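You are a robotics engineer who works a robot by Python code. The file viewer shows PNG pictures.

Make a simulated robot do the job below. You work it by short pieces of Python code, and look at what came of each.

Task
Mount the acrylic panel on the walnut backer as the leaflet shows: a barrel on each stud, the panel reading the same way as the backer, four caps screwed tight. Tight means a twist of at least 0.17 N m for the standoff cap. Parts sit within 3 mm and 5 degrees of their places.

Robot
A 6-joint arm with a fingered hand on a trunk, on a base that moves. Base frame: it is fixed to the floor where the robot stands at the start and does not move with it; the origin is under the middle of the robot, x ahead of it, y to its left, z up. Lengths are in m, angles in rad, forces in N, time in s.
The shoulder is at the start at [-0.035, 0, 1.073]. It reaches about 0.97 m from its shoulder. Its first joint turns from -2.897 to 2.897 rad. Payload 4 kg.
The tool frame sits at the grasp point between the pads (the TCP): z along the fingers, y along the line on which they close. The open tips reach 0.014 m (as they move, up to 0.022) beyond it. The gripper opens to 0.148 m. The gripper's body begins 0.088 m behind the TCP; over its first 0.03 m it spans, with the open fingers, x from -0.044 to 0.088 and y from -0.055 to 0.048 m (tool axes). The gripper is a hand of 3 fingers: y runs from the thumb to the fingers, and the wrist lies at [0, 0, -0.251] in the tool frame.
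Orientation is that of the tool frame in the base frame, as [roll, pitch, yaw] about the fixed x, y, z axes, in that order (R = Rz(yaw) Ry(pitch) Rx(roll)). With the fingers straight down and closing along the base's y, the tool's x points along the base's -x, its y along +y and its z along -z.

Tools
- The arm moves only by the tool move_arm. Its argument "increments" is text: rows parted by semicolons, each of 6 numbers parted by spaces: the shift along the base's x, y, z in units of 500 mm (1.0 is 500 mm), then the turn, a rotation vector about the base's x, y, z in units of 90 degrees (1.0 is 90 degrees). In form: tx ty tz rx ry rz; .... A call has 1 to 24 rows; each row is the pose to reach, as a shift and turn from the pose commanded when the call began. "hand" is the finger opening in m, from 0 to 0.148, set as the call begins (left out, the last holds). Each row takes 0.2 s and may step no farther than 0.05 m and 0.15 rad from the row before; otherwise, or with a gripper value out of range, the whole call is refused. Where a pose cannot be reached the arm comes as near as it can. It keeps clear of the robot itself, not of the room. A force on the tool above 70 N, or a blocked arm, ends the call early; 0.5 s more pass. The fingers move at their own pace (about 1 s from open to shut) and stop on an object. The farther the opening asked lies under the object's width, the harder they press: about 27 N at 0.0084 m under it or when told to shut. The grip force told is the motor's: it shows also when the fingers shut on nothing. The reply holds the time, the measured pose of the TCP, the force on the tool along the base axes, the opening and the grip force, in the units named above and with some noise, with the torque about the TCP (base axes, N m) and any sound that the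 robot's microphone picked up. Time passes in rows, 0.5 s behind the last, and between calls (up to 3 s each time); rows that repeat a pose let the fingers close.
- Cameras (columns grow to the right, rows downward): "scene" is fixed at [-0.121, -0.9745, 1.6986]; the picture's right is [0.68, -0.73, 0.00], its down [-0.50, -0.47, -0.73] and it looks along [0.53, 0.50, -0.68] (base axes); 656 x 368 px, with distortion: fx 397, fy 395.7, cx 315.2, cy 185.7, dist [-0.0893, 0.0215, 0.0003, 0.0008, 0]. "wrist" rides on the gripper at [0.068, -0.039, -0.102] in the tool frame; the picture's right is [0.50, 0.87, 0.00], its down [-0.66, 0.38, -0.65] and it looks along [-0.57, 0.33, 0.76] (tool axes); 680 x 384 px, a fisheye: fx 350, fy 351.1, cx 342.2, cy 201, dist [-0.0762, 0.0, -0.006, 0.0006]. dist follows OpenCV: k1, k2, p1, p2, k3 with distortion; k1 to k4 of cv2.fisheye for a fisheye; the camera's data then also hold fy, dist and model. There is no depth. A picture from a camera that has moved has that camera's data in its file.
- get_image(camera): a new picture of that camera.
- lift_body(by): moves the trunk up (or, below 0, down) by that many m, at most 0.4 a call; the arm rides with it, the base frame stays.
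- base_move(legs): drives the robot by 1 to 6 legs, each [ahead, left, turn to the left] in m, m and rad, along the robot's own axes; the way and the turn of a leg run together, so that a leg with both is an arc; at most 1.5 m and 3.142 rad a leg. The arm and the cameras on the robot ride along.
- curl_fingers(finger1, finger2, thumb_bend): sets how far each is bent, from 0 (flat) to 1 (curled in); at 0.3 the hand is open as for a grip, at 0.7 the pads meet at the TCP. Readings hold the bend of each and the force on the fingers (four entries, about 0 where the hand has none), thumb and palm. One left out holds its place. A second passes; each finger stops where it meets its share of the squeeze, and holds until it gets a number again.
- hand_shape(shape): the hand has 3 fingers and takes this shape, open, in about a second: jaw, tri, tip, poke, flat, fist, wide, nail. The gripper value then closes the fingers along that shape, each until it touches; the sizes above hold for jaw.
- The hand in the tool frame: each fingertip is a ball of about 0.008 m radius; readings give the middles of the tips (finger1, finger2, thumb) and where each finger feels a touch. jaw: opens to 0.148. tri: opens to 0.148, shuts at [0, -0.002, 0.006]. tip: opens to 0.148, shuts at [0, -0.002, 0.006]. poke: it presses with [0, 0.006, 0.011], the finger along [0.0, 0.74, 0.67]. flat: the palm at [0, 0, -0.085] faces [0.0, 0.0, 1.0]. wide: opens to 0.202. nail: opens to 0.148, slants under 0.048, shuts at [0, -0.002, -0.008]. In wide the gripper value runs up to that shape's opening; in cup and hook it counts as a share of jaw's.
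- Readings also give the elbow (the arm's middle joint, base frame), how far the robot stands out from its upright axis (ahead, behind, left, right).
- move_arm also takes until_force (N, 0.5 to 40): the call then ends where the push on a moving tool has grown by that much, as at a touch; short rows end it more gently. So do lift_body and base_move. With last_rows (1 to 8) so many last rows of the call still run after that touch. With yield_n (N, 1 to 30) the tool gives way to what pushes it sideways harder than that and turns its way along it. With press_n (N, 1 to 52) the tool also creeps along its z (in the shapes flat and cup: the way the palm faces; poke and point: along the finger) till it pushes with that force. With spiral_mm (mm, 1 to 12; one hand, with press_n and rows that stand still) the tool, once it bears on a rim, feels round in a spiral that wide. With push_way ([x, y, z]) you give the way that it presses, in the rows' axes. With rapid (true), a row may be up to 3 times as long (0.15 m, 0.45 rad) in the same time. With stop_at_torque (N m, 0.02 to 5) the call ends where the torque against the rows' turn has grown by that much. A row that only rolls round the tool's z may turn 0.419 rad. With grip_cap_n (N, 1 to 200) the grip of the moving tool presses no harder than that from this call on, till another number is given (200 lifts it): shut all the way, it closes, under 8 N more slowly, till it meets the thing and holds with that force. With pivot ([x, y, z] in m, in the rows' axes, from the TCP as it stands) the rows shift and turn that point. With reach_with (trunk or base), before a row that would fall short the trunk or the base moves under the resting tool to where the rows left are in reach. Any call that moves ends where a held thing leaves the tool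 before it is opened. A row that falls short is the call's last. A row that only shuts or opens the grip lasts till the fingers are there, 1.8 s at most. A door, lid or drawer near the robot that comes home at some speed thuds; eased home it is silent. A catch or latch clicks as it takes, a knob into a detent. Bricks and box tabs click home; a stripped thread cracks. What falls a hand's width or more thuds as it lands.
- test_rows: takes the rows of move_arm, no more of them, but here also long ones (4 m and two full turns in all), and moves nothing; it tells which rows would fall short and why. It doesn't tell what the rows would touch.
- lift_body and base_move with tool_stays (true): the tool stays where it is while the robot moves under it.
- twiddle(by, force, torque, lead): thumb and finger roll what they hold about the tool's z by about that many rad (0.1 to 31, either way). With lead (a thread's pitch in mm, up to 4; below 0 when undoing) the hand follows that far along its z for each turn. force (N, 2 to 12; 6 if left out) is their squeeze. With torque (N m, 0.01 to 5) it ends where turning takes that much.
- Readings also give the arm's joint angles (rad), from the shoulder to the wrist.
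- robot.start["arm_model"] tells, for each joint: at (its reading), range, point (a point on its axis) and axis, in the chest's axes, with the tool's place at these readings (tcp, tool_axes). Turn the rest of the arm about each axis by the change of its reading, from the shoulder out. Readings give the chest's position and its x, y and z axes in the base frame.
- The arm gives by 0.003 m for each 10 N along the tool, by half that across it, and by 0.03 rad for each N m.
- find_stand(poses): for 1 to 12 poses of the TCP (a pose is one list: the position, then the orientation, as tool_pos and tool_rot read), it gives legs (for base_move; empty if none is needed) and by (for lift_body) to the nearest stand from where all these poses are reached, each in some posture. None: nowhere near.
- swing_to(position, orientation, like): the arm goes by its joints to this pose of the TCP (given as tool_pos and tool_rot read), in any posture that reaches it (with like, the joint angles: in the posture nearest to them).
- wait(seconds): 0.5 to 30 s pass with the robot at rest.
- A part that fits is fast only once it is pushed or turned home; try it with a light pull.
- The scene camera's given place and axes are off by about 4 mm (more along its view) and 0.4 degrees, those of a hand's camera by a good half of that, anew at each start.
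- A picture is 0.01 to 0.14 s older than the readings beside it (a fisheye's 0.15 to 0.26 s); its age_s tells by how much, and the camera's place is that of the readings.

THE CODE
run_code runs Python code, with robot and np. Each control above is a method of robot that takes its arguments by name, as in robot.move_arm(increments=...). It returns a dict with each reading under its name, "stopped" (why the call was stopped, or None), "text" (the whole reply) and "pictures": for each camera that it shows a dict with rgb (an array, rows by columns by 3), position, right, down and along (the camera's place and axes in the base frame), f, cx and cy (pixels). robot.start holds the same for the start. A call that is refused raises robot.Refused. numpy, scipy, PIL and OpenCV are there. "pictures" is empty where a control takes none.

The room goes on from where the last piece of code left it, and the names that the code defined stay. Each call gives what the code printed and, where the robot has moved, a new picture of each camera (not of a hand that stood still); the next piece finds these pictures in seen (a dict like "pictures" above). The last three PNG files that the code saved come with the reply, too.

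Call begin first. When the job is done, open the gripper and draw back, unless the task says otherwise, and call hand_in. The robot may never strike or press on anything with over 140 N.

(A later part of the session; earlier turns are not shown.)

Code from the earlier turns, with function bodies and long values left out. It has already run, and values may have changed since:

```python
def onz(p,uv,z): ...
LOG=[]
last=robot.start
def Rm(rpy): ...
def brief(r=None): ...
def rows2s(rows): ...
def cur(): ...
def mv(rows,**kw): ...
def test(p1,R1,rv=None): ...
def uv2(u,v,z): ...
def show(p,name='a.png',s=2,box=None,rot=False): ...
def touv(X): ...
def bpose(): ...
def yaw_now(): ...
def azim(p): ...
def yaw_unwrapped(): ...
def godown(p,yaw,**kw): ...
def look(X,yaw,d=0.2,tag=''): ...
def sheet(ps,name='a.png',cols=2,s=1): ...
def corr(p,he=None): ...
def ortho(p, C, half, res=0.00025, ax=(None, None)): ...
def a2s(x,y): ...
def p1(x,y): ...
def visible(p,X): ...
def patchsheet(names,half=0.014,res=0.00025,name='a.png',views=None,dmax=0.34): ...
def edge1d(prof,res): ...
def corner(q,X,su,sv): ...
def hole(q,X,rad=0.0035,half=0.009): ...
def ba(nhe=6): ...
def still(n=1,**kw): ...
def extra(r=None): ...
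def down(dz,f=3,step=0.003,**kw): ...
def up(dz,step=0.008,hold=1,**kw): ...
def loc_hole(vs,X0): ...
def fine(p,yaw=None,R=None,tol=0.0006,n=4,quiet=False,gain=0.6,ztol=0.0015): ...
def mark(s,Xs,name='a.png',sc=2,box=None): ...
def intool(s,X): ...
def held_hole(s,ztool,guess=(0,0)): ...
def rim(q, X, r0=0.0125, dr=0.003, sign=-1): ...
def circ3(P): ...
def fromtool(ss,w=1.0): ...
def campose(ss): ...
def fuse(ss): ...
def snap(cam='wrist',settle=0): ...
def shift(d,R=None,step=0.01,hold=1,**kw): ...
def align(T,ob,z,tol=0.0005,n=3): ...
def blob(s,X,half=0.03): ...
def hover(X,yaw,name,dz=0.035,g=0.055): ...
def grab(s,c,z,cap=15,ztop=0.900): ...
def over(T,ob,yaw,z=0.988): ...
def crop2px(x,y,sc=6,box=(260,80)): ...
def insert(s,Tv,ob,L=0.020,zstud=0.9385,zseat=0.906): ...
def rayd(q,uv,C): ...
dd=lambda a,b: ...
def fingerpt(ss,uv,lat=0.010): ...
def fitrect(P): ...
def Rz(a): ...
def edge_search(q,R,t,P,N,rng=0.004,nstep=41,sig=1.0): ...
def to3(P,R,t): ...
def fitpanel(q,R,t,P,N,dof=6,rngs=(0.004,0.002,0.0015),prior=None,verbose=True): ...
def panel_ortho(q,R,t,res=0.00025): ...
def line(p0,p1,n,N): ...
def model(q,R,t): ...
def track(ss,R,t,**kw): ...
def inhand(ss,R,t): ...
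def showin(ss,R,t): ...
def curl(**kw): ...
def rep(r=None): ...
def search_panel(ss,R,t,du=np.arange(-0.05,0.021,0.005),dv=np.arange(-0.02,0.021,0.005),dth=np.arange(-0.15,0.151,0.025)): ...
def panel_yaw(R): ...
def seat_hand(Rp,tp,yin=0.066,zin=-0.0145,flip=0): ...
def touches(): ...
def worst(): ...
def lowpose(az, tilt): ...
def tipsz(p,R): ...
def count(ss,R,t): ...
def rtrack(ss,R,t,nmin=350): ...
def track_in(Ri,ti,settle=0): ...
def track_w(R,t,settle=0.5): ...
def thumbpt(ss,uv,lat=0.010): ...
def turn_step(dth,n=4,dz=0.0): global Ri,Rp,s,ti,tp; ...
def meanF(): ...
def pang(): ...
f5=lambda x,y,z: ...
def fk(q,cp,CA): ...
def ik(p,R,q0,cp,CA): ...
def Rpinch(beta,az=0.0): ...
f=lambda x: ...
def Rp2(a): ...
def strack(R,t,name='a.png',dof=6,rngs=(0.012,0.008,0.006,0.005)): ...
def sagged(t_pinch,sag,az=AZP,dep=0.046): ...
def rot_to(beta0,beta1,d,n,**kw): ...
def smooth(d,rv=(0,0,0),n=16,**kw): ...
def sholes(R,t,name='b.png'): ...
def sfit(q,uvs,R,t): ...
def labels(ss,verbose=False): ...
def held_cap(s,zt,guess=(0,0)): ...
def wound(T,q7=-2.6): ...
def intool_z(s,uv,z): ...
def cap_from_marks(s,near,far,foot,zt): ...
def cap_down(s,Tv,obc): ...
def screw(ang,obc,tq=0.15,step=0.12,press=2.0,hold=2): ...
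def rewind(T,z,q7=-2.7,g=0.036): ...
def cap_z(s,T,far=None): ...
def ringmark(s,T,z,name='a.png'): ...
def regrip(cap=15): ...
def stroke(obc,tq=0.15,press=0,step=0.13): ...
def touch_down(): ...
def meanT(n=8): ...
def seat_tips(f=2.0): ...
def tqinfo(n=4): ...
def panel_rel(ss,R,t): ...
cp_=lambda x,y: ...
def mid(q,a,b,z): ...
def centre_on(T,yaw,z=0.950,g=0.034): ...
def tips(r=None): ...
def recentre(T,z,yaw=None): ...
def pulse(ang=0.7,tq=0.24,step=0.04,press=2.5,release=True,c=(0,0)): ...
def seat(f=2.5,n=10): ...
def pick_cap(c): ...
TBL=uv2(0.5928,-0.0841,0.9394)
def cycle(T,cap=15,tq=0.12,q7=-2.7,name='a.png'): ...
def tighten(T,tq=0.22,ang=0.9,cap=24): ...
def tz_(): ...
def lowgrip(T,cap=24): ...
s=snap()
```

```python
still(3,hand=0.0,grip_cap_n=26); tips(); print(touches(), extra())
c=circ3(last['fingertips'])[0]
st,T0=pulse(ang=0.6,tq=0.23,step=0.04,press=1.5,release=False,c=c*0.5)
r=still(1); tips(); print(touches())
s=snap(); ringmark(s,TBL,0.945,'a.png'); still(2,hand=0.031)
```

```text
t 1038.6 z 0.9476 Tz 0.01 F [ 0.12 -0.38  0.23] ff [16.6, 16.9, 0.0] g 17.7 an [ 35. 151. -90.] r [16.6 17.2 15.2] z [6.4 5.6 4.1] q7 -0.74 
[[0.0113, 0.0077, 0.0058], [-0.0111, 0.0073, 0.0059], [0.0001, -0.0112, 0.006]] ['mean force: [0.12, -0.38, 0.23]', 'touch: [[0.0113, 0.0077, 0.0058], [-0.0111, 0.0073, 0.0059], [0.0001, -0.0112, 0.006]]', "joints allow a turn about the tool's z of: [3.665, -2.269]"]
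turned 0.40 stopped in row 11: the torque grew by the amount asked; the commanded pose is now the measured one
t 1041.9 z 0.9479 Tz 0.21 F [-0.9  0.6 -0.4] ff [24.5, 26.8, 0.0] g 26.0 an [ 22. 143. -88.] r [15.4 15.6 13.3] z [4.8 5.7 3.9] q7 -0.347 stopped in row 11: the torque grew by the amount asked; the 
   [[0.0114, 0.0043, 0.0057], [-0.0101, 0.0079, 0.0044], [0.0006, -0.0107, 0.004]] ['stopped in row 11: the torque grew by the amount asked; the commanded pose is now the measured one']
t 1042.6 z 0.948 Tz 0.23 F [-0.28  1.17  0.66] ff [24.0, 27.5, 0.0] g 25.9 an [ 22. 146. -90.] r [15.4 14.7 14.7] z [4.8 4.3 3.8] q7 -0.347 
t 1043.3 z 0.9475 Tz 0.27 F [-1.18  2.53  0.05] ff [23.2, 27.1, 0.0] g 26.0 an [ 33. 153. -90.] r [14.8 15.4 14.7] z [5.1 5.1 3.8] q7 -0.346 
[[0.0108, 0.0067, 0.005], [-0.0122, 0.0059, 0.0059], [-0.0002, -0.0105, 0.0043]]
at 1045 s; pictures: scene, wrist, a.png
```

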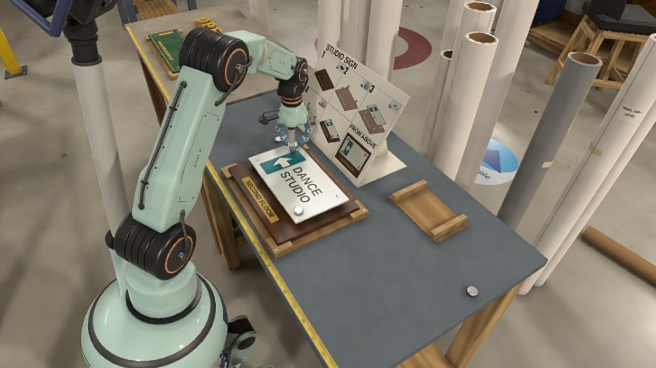

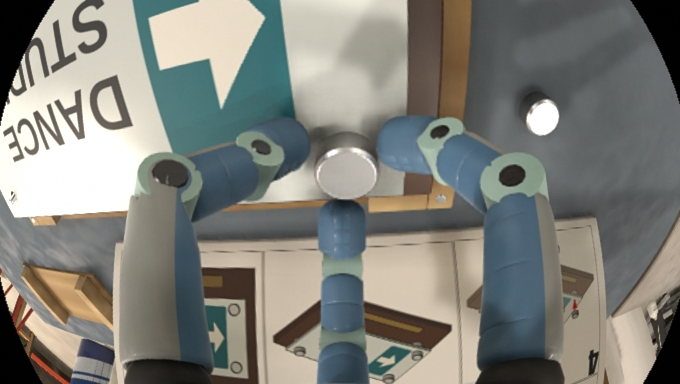

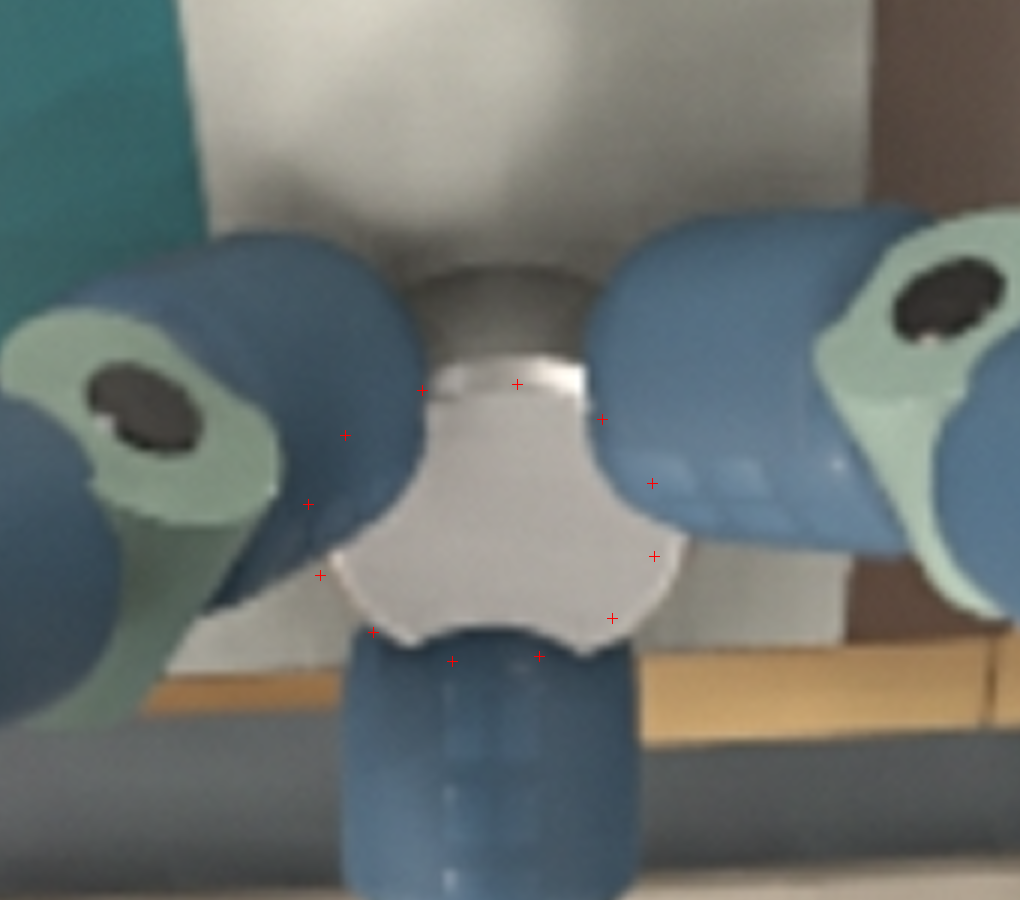

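```python
still(2,hand=0.030); d=recentre(TBL,0.9478); print(d*1000); still(2); tips(); print(touches())
still(4,hand=0.0,grip_cap_n=26); still(2); tips(); print(touches())
c=circ3(last['fingertips'])[0]
st,T0=pulse(ang=0.6,tq=0.265,step=0.04,press=1.5,release=False,c=c*0.5)
r=still(1); tips(); print(touches())
still(2,hand=0.031); print(meanT(6))
```

```text
[-0.2277  0.3662  0.177 ]
t 1046.9 z 0.9482 Tz -0.01 F [-0.23  0.41  1.84] ff [0.2, 0.0, 0.0] g 0.1 an [ 32. 148. -90.] r [23.6 23.4 23. ] z [4.7 5.5 5.5] q7 -0.34 
[None, None, None]
t 1048.8 z 0.9484 Tz 0.03 F [-2.63  0.64  1.2 ] ff [22.5, 22.1, 0.0] g 25.8 an [ 25. 154. -90.] r [14.3 16.1 12.1] z [5.1 4.  4.1] q7 -0.339 
[[0.0105, 0.0077, 0.0091], [-0.0123, 0.0058, 0.0094], [0.0003, -0.0103, 0.0032]]
turned 0.34 stopped in row 10: the torque grew by the amount asked; the commanded pose is now the measured one
t 1052.7 z 0.9487 Tz 0.26 F [-1.5  0.7  0.2] ff [24.6, 23.7, 0.0] g 26.0 an [ 17. 141. -90.] r [15.3 15.2 12.1] z [6.6 5.6 4.1] q7 0.003 stopped in row 10: the torque grew by the amount asked; the 
   [[0.0121, 0.0059, 0.0118], [-0.0103, 0.0082, 0.01], [0.0007, -0.0114, 0.0045]] ['stopped in row 10: the torque grew by the amount asked; the commanded pose is now the measured one']
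t 1053.4 z 0.9487 Tz 0.25 F [-1.47  0.25  0.53] ff [23.0, 24.4, 0.1] g 26.1 an [ 19. 150. -90.] r [14.4 15.4 12.1] z [6.2 4.5 4.1] q7 0.005 
t 1054.1 z 0.9484 Tz 0.35 F [-2.28  1.74 -0.01] ff [23.6, 25.4, 0.1] g 25.9 an [ 26. 153. -90.] r [14.3 15.7 12.1] z [6.3 6.  4.1] q7 0.007 
[[0.0094, 0.008, 0.0103], [-0.0119, 0.0063, 0.0101], [0.0002, -0.011, 0.0044]]
[-0.02   -0.0017  0.0183]
at 1057 s; pictures: scene, wrist
```

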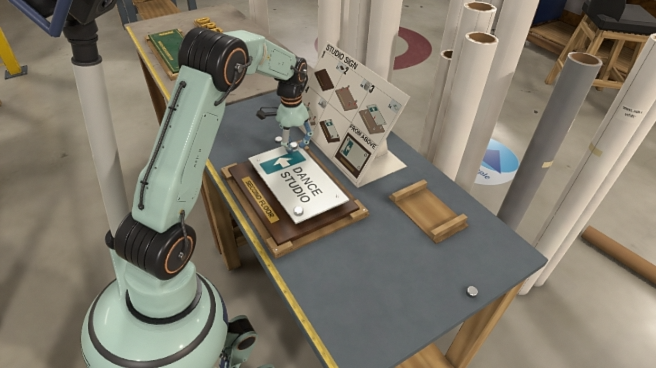

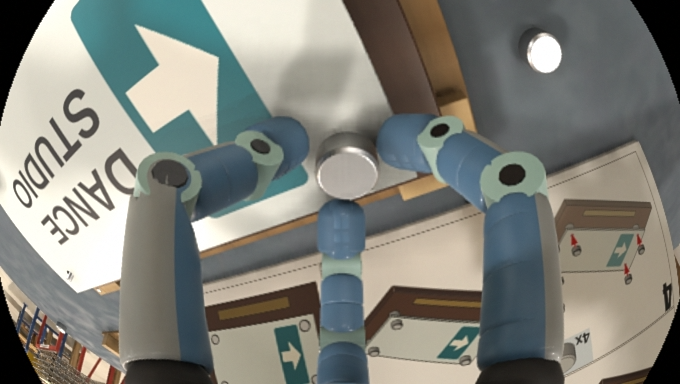

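```python
still(2,hand=0.038); up(0.004,step=0.002); still(2,hand=0.045); up(0.035,step=0.008)
X=uv2(0.594,0.032,0.892)
s,c3=hover(X,1.806,'a.png',dz=0.04,g=0.05); brief(); print(last['joint angles'])
```

```text
score 5.965513 found [0.594  0.0335 0.892 ] rad 0.01190377593801751 moved [0.389  1.4852 0.    ]
t 1063.3 pos [0.5788, -0.1385, 0.9305] rot [3.141, 0.004, 1.803] F [-0.7, -0.2, 0.5] T [0.02, 0.0, 0.03] gap 0.0505 grip 0.0 stop None
[-0.756, 0.67, 0.0, 1.25, -0.134, 1.101, 0.291]
at 1063 s; pictures: scene, wrist, a.png
```

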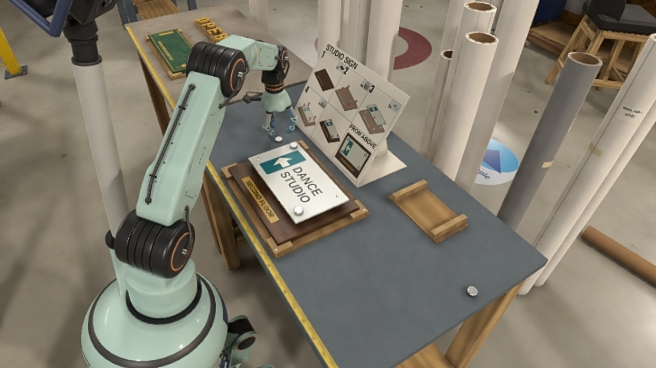

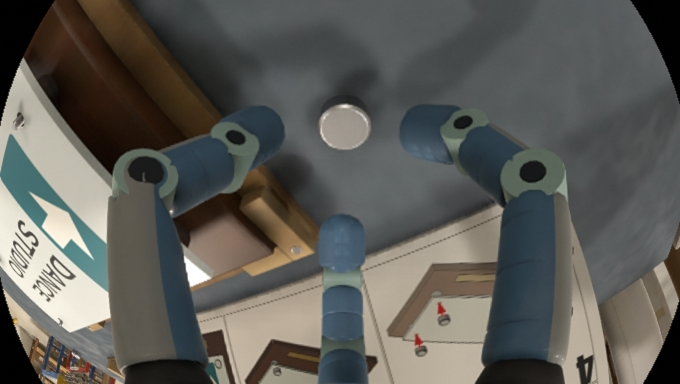

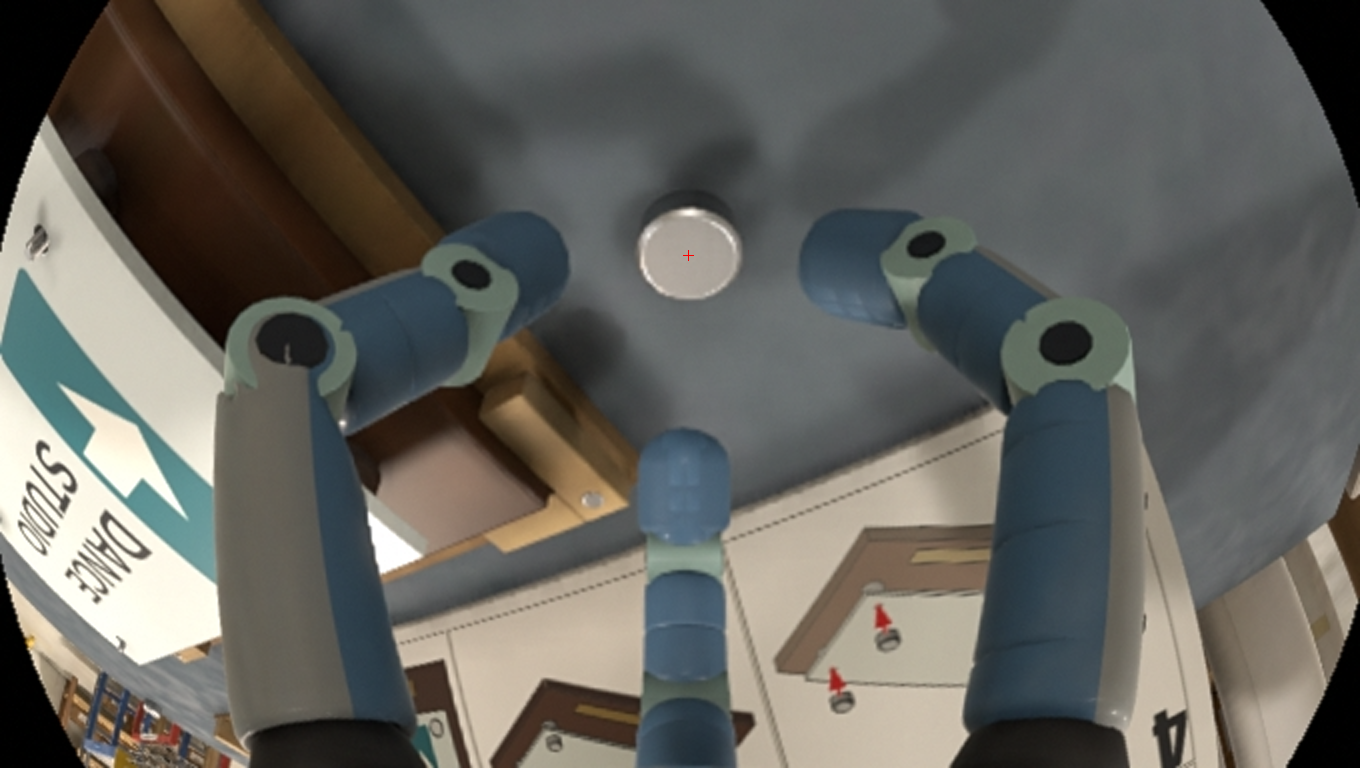

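```python
s,zt=pick_cap(c3)
TFL=uv2(0.4730,-0.0852,0.9394)
up(0.015)
godown(np.r_[TFL[:2],1.0],wound(TFL,-2.75),quiet=True); brief(); print(last['joint angles'])
s=over(TFL,np.array([0.0004,-0.001,0.002]),wound(TFL,-2.75),z=0.987); tips()
```

```text
[  0.1664   1.3138 -25.9748]
[ 0.4984 -1.2073 -7.712 ]
seat 0.8946 [-0.41 -0.43  2.08] [[0.0242, 0.0137, 0.0149], [-0.0238, 0.0139, 0.0151], [0.0026, -0.0323, 0.0154]]
t 1074.1 z 0.8943 Tz 0.01 F [0.04 0.05 0.26] ff [11.5, 10.9, 0.0] g 14.4 an [ 33. 151. -92.] r [17.8 17.5 18.1] z [4.4 4.  4. ] q7 0.297 
[[0.0107, 0.0074, 0.0037], [-0.0101, 0.0057, 0.0041], [0.0016, -0.0128, 0.0032]]
zt 0.0018701863789685191 cap in tool [ 0.5634 -0.1169  1.8683]
t 1077.5 z 0.9796 Tz 0.01 F [ 0.5 -0.6  0.1] ff [12.4, 11.3, 0.0] g 15.2 an [ 31. 151. -92.] r [18.2 18.2 18.1] z [3.7 3.6 4. ] q7 0.288 
t 1085.0 pos [0.4298, -0.2143, 0.9971] rot [-3.138, 0.0, -1.583] F [0.2, 0.1, -0.7] T [0.02, 0.03, -0.01] gap 0.0275 grip 15.1 stop None
[-0.766, 0.175, 0.0, 1.89, -0.147, 0.956, -2.573]
t 1086.2 z 0.9883 Tz -0.04 F [ 0.    0.02 -0.29] ff [12.8, 11.0, 0.0] g 14.9 an [ 31. 147. -91.] r [18.4 17.9 17.2] z [4.1 4.4 4.5] q7 -2.583
at 1086 s; pictures: scene, wrist, a.png
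```

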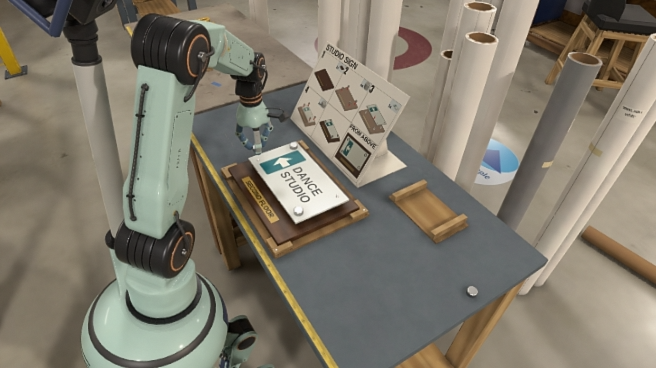

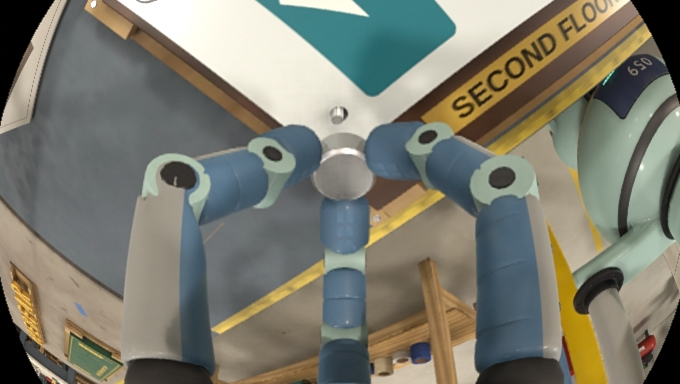

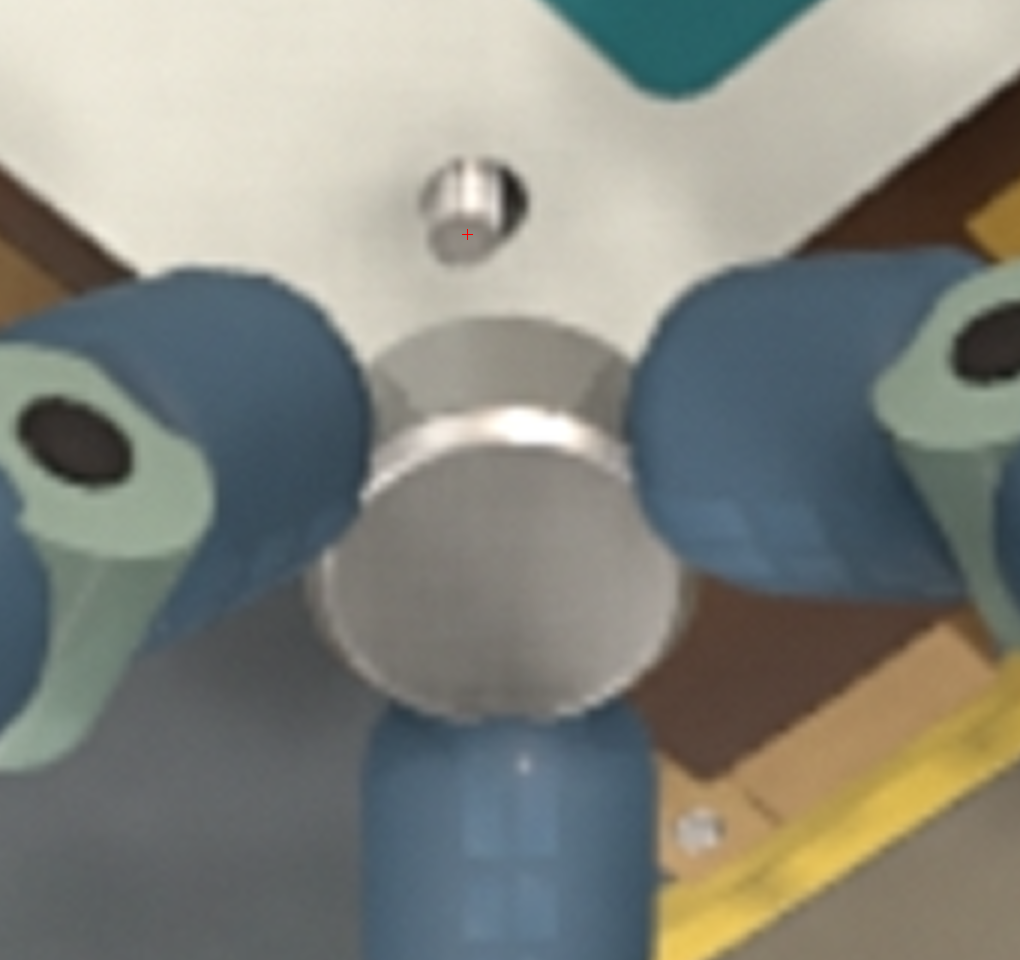

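```python
obc=cap_from_marks(s,(502,442),(502,720),(502,315),0.0015)
Tv=onz(corr(s),crop2px(462,241),0.9394); print(touv(Tv))
s=cap_down(s,Tv,obc); tips(); show(s,'a.png',6,(260,80,430,240))
```

```text
top centre [0.6741 0.3162 1.5   ] dia 21.47277647393777 foot centre [ 0.6894  0.366  13.5   ]
[ 0.4728 -0.0844  0.9394]
shift [  2.2733   2.1505 -31.6086]
tip gap 0.0271 r [0.0172 0.0175 0.0178] z [0.0036 0.004  0.004 ] ff [13.4, 10.5, 0.0, 0.0, 10.0, 0.0] grip 14.9 ['mean force: [-0.5, -1.25, -0.72]', 'touch: [[0.0111, 0.0072, 0.0038], [-0.0094, 0.0076, 0.0044], [0.0007, -0.012, 0.0042]]']
cap bottom [ 0.4725 -0.084   0.9391] [-0.02, -0.03, 0.0]
t 1089.9 z 0.9525 Tz 0.0 F [-0.5  -1.25 -0.72] ff [13.4, 10.5, 0.0] g 14.9 an [ 32. 147. -90.] r [17.2 17.5 17.8] z [3.6 4.  4. ] q7 -2.574
at 1090 s; pictures: scene, wrist, a.png
```

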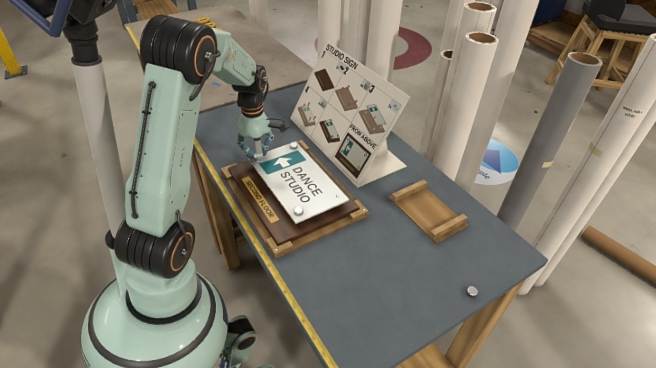

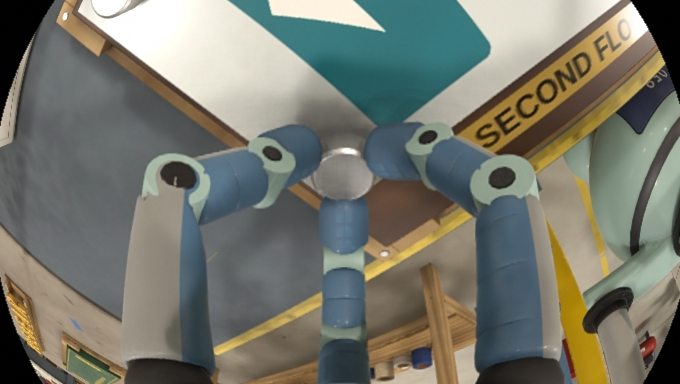

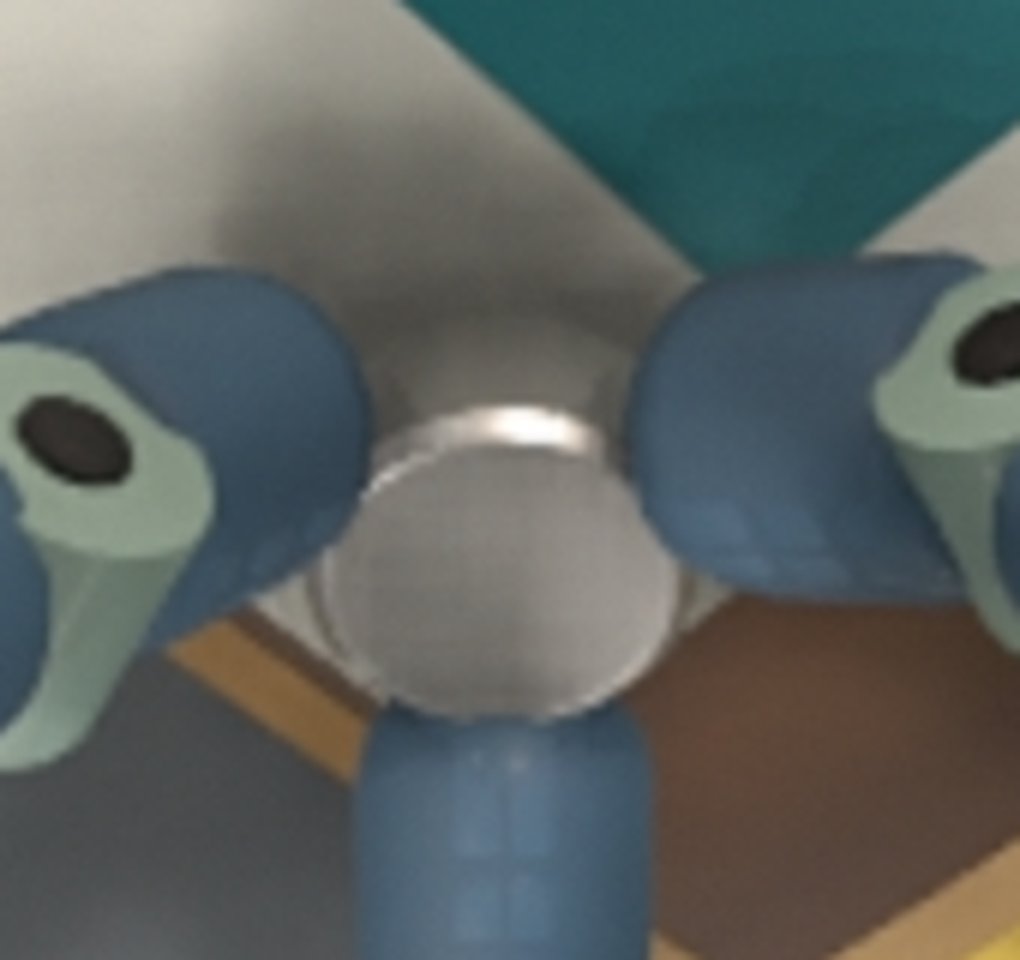

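```python
for i in range(6):
    shift([0,0,-0.0007],hold=3); print(last['tool_pos'],meanF(),last['wrist_torque'],touches())
    if meanF()[2]>3: break
s=snap(settle=0.5); print('cap bottom',touv(s['tool_pos']+Rm(s['tool_rot'])@(obc+np.array([0,0,0.012])))); show(s,'a.png',6,(260,80,430,240))
```

```text
[0.4297, -0.2138, 0.9525] [-0.33 -1.55 -0.36] [-0.02, 0.02, -0.03] [[0.011, 0.007, 0.004], [-0.0091, 0.0073, 0.004], [0.0013, -0.0117, 0.0035]]
[0.4292, -0.2143, 0.9511] [-0.73 -1.34 -1.29] [0.04, -0.01, -0.01] [[0.0105, 0.0073, 0.0036], [-0.0099, 0.0067, 0.0035], [0.0012, -0.0118, 0.0038]]
[0.4293, -0.2143, 0.951] [-1.86 -2.17 -0.71] [0.02, -0.01, -0.07] [[0.0107, 0.0065, 0.0037], [-0.0104, 0.007, 0.004], [0.0012, -0.0116, 0.0041]]
[0.4294, -0.2142, 0.9506] [-2.07 -2.62  1.51] [-0.02, 0.03, 0.02] [[0.0116, 0.0071, 0.0041], [-0.0098, 0.0072, 0.0037], [0.001, -0.0122, 0.0039]]
[0.4293, -0.2141, 0.9506] [-1.31 -3.62  2.24] [-0.01, 0.04, 0.05] [[0.0111, 0.0076, 0.0039], [-0.0094, 0.0068, 0.003], [0.0009, -0.012, 0.0037]]
[0.4299, -0.2144, 0.9499] [-0.62 -4.08  4.2 ] [-0.04, -0.01, 0.03] [[0.011, 0.0072, 0.0045], [-0.0104, 0.0076, 0.0033], [0.0011, -0.012, 0.0043]]
cap bottom [ 0.4734 -0.0842  0.9363]
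at 1096 s; pictures: scene, wrist, a.png
```

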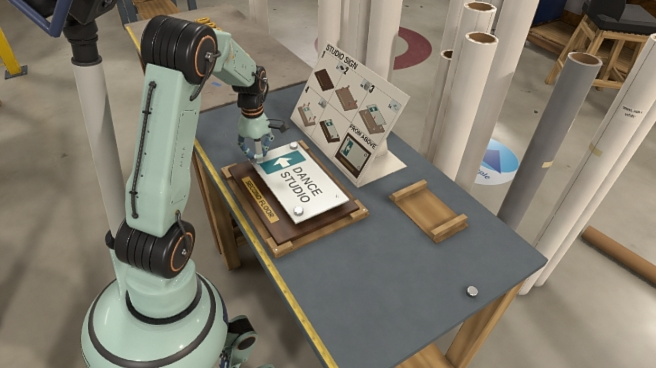

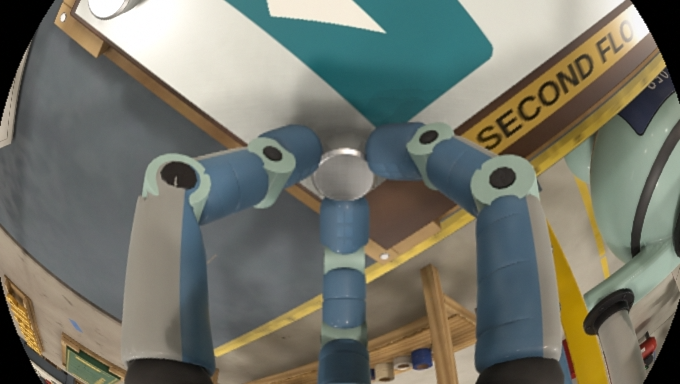

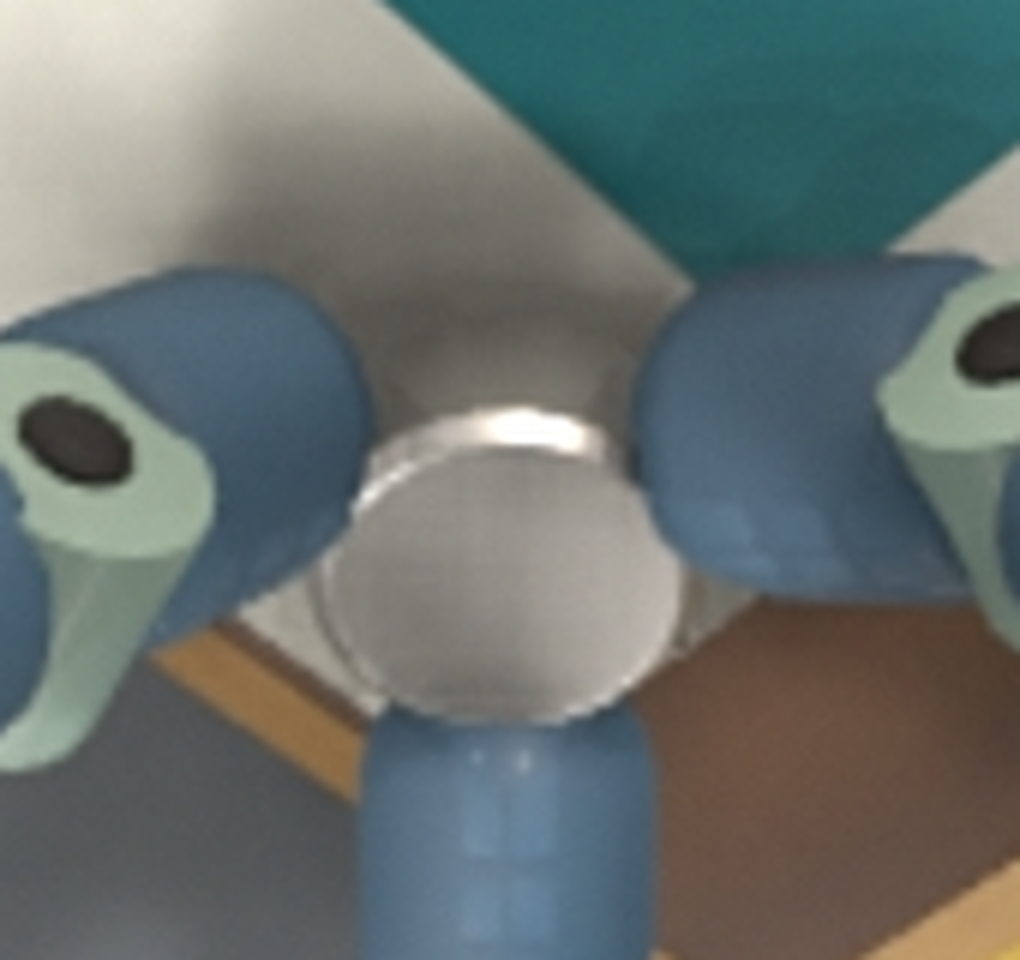

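```python
shift([-0.0002,-0.001,0.0003],hold=3); tips()
st=stroke(np.r_[0.0004,0.0002,0.002],tq=0.15,press=1.5); tips(); print(st,touches())
s=snap(settle=0.5); print(touv(s['tool_pos'])); ringmark(s,Tv,0.948,'c.png')
TFL=uv2(0.4730,-0.0848,0.9394)
def cycle(T,cap=14,tq=0.12,q7=-2.8,name='a.png',lift=0.0008):
    still(3,hand=0.038); up(0.003,step=0.003,hold=0)
    y=wound(T,q7); dy=y-yaw_unwrapped(); n=int(np.ceil(abs(dy)/0.3))
    mv([np.r_[0,0,0,0,0,dy*(i+1)/n] for i in range(n)])
    recentre(T,0.9505); s=snap(settle=0.5); ringmark(s,T,0.945,name); print('cap_z',cap_z(s,T))
    still(2,hand=0.030); seat(f=1.0); shift([0,0,lift],hold=1)
    still(4,hand=0.0,grip_cap_n=cap); tips(); c=circ3(last['fingertips'])[0]
    st=stroke(np.r_[c*0.5,0.002],tq=tq,press=1.0); tips(); return st
if not st:
  for k in range(2):
    st=cycle(TFL,name='ab'[k]+'.png')
    if st: still(2,hand=0.030); break
```

```text
t 1096.7 z 0.9499 Tz 0.01 F [-0.66 -1.63  4.28] ff [14.3, 10.9, 0.0] g 14.7 an [ 36. 150. -91.] r [17.2 17.  17. ] z [3.7 3.8 4.5] q7 -2.574 
turned 2.60 z 0.9492 q7 0.035 F [-0.88  1.35  0.92] T [0.0, -0.03, 0.0] ff [12.8, 11.9, 0.0, 0.0, 10.5, 0.0] None []
turned 2.60 z 0.9494 q7 2.632 F [ 1.42 -0.92  1.65] T [-0.02, 0.04, 0.02] ff [12.3, 12.6, 0.0, 0.1, 10.7, 0.1] None []
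t 1106.5 z 0.9494 Tz 0.02 F [ 1.42 -0.92  1.65] ff [12.3, 12.6, 0.0] g 15.1 an [ 33. 149. -90.] r [17.5 17.6 17.6] z [3.4 4.  3.8] q7 2.632 
False [[0.0108, 0.0075, 0.0039], [-0.01, 0.0071, 0.0043], [-0.0005, -0.0124, 0.0045]]
[ 0.4726 -0.0843  0.9493]
cap_z 0.949899999999999
seat 0.9473 [-0.08 -0.54  2.11] [None, None, None]
t 1122.7 z 0.9476 Tz -0.04 F [ 0.11 -0.42  3.62] ff [13.5, 13.7, 0.1] g 14.5 an [ 29. 149. -92.] r [13.9 13.7 14.4] z [6.4 6.5 6. ] q7 -2.62 
turned 2.60 z 0.9475 q7 -0.012 F [-13.74   8.04   0.32] T [-0.03, 0.05, 0.04] ff [0.0, 16.6, 0.0, 0.0, 0.1, 0.1] None []
turned 2.60 z 0.9484 q7 2.588 F [10.71  6.92  1.19] T [0.04, -0.06, 0.04] ff [0.0, 31.1, 0.0, 0.0, 17.9, 0.0] None []
t 1132.2 z 0.9484 Tz 0.04 F [10.71  6.92  1.19] ff [0.0, 31.1, 0.0] g 14.0 an [-61.  13. -89.] r [12.  12.5  9.3] z [ 0.8 -3.7  5.3] q7 2.588 
cap_z 0.9467999999999993
seat 0.9471 [-0.46 -0.79  2.11] [None, None, None]
t 1148.8 z 0.9474 Tz 0.04 F [-0.31 -0.35  1.92] ff [13.1, 12.3, 0.0] g 14.4 an [ 24. 148. -89.] r [14.3 14.6 12.7] z [5.3 5.9 5.5] q7 -2.618 
turned 2.60 z 0.9477 q7 -0.012 F [-3.92  4.13  1.5 ] T [0.1, 0.07, 0.0] ff [11.1, 13.5, 0.1, 0.1, 11.5, 0.0] None []
turned 2.60 z 0.9473 q7 2.594 F [11.41  8.98  1.12] T [0.01, -0.01, 0.01] ff [0.1, 17.6, 0.0, 0.2, 0.0, 0.0] None []
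t 1158.3 z 0.9473 Tz 0.01 F [11.41  8.98  1.12] ff [0.1, 17.6, 0.0] g 14.1 an [-53.   2. -92.] r [12.8 10.4  6.9] z [ 1.4 -4.2  3.8] q7 2.594
at 1158 s; pictures: scene, wrist, c.png, a.png, b.png
```

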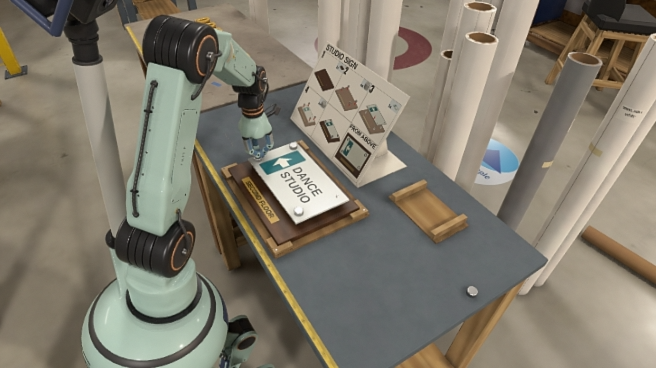

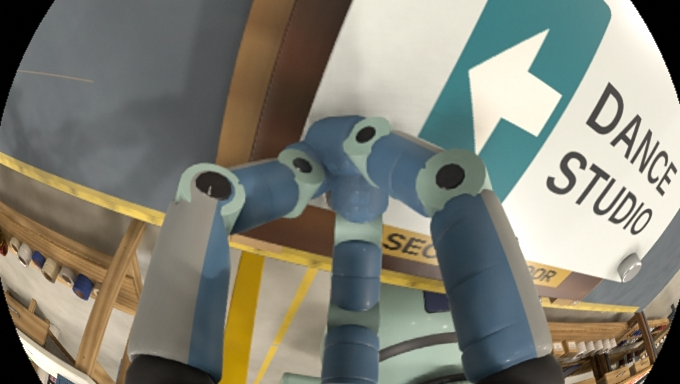

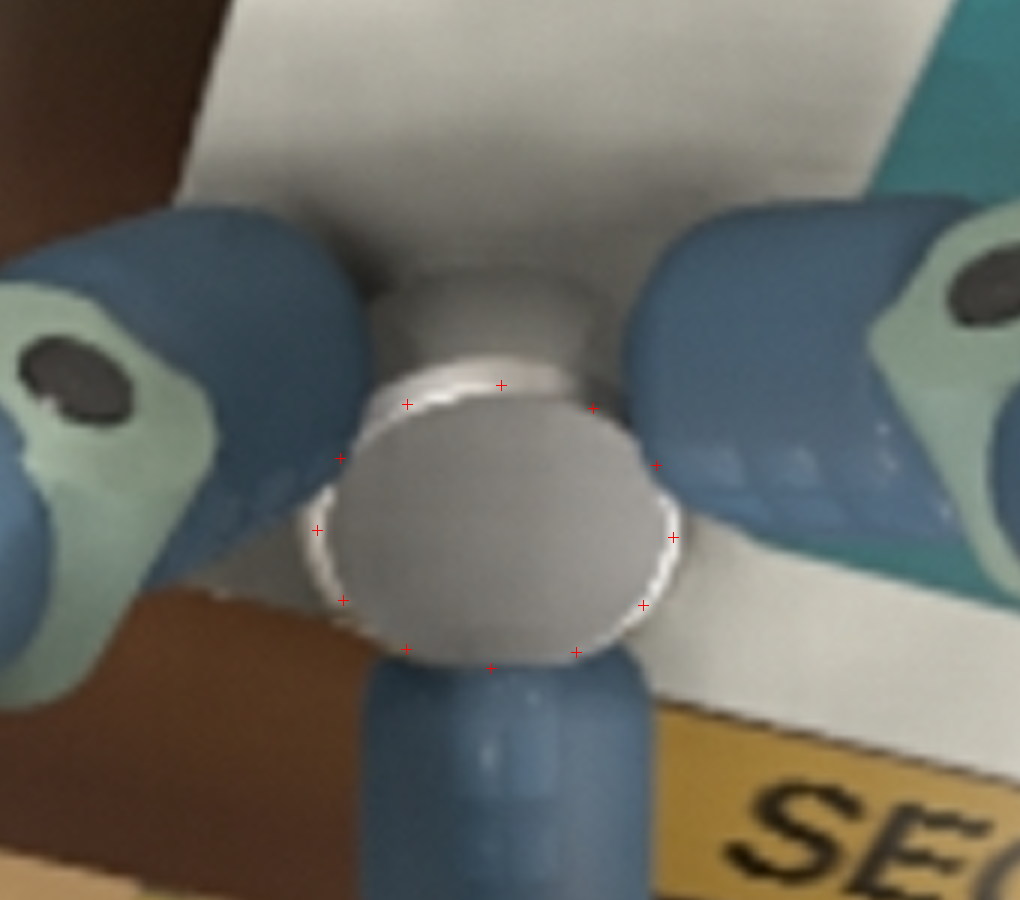

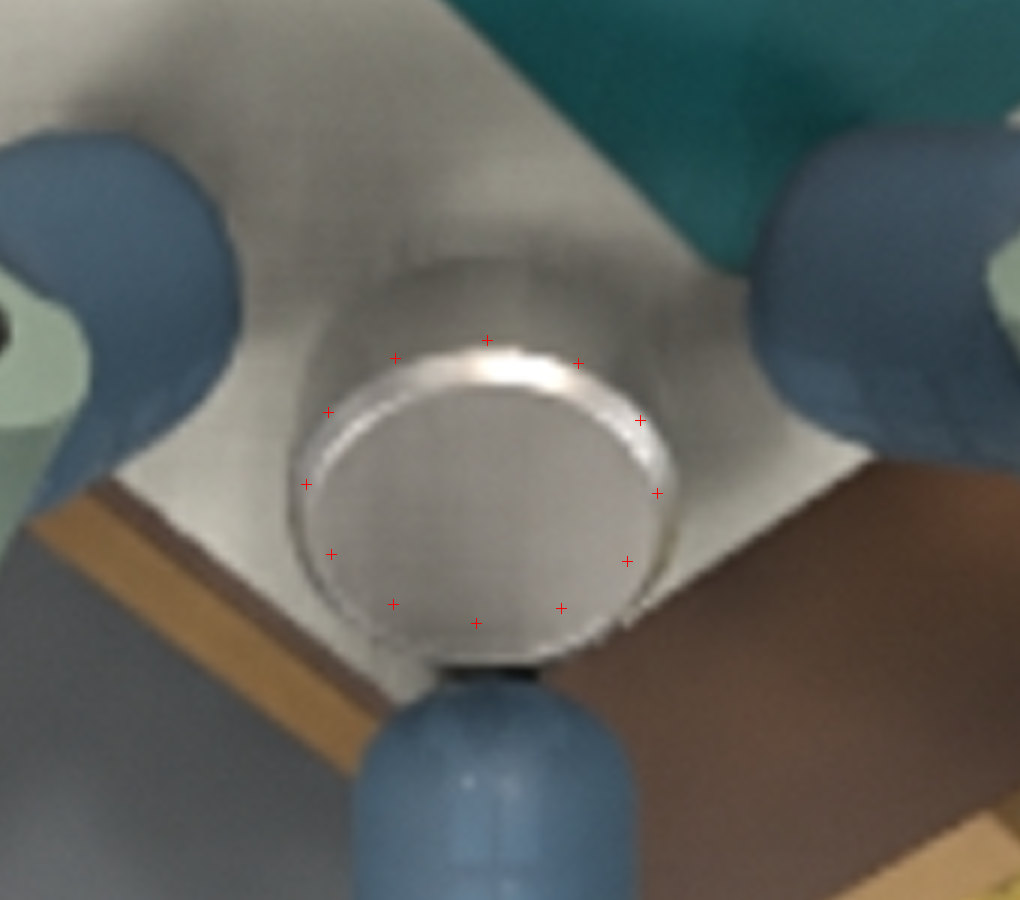

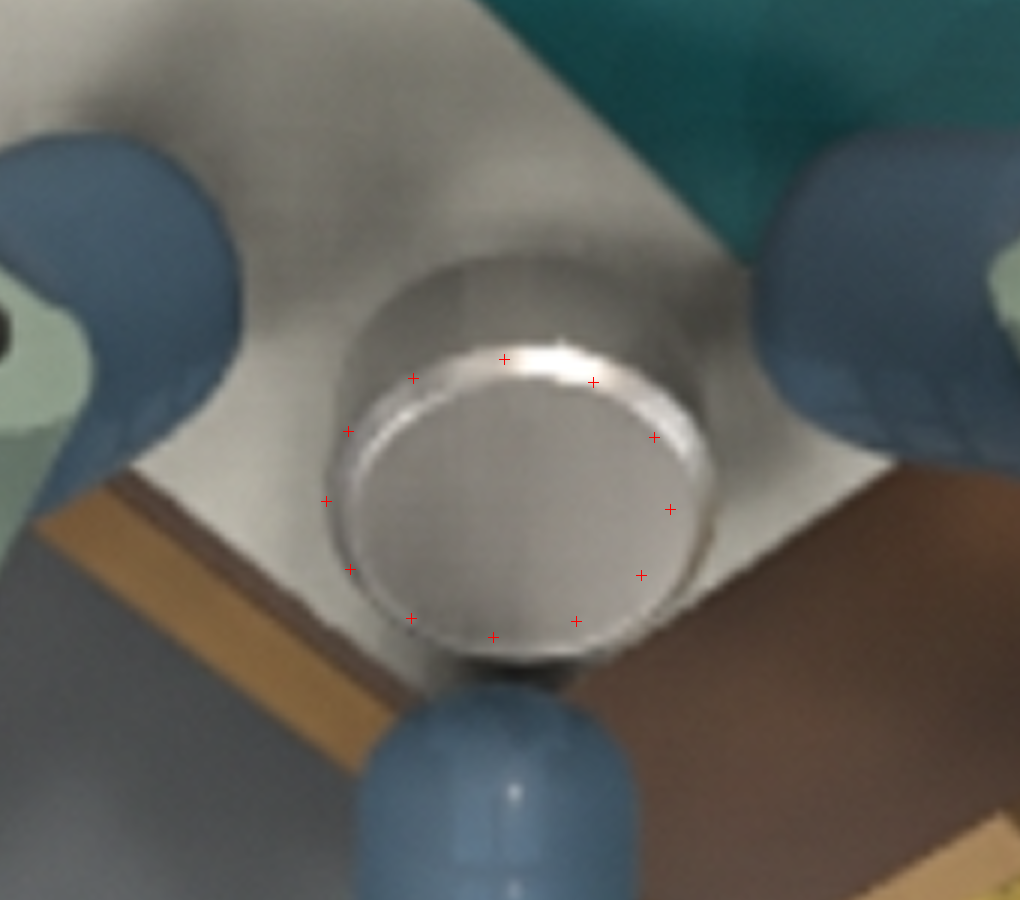

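```python
still(4,hand=0.038); tips(); up(0.012,step=0.004); still(2,hand=0.045)
y=wound(TFL,-2.8); godown(np.r_[TFL[:2],0.972],y,quiet=True)
s=snap(settle=0.6); tips(); ringmark(s,TFL,0.945,'a.png'); print(cap_z(s,TFL)); show(s,'b.png',1.5)
for r in LOG[-70:]:
    ex=[l for l in r['text'].split('\n') if 'sound' in l.lower() or 'crack' in l.lower() or 'click' in l.lower() or 'thud' in l.lower()]
    if ex: print(r['t'],ex)
```

```text
t 1161.3 z 0.9544 Tz 0.19 F [13.01 -0.36  4.26] ff [0.0, 64.7, 0.0] g 0.1 an [ 28. 153. -90.] r [26.6 16.6 27.2] z [6.1 0.3 7.1] q7 2.595 
t 1174.2 z 0.9716 Tz 0.01 F [-0.23  0.28  0.25] ff [0.0, 0.1, 0.0] g 0.0 an [ 29. 150. -89.] r [29.8 30.2 30.8] z [6.  6.2 6.4] q7 -2.623 
0.9475999999999992
at 1174 s; pictures: scene, wrist, a.png, b.png
```

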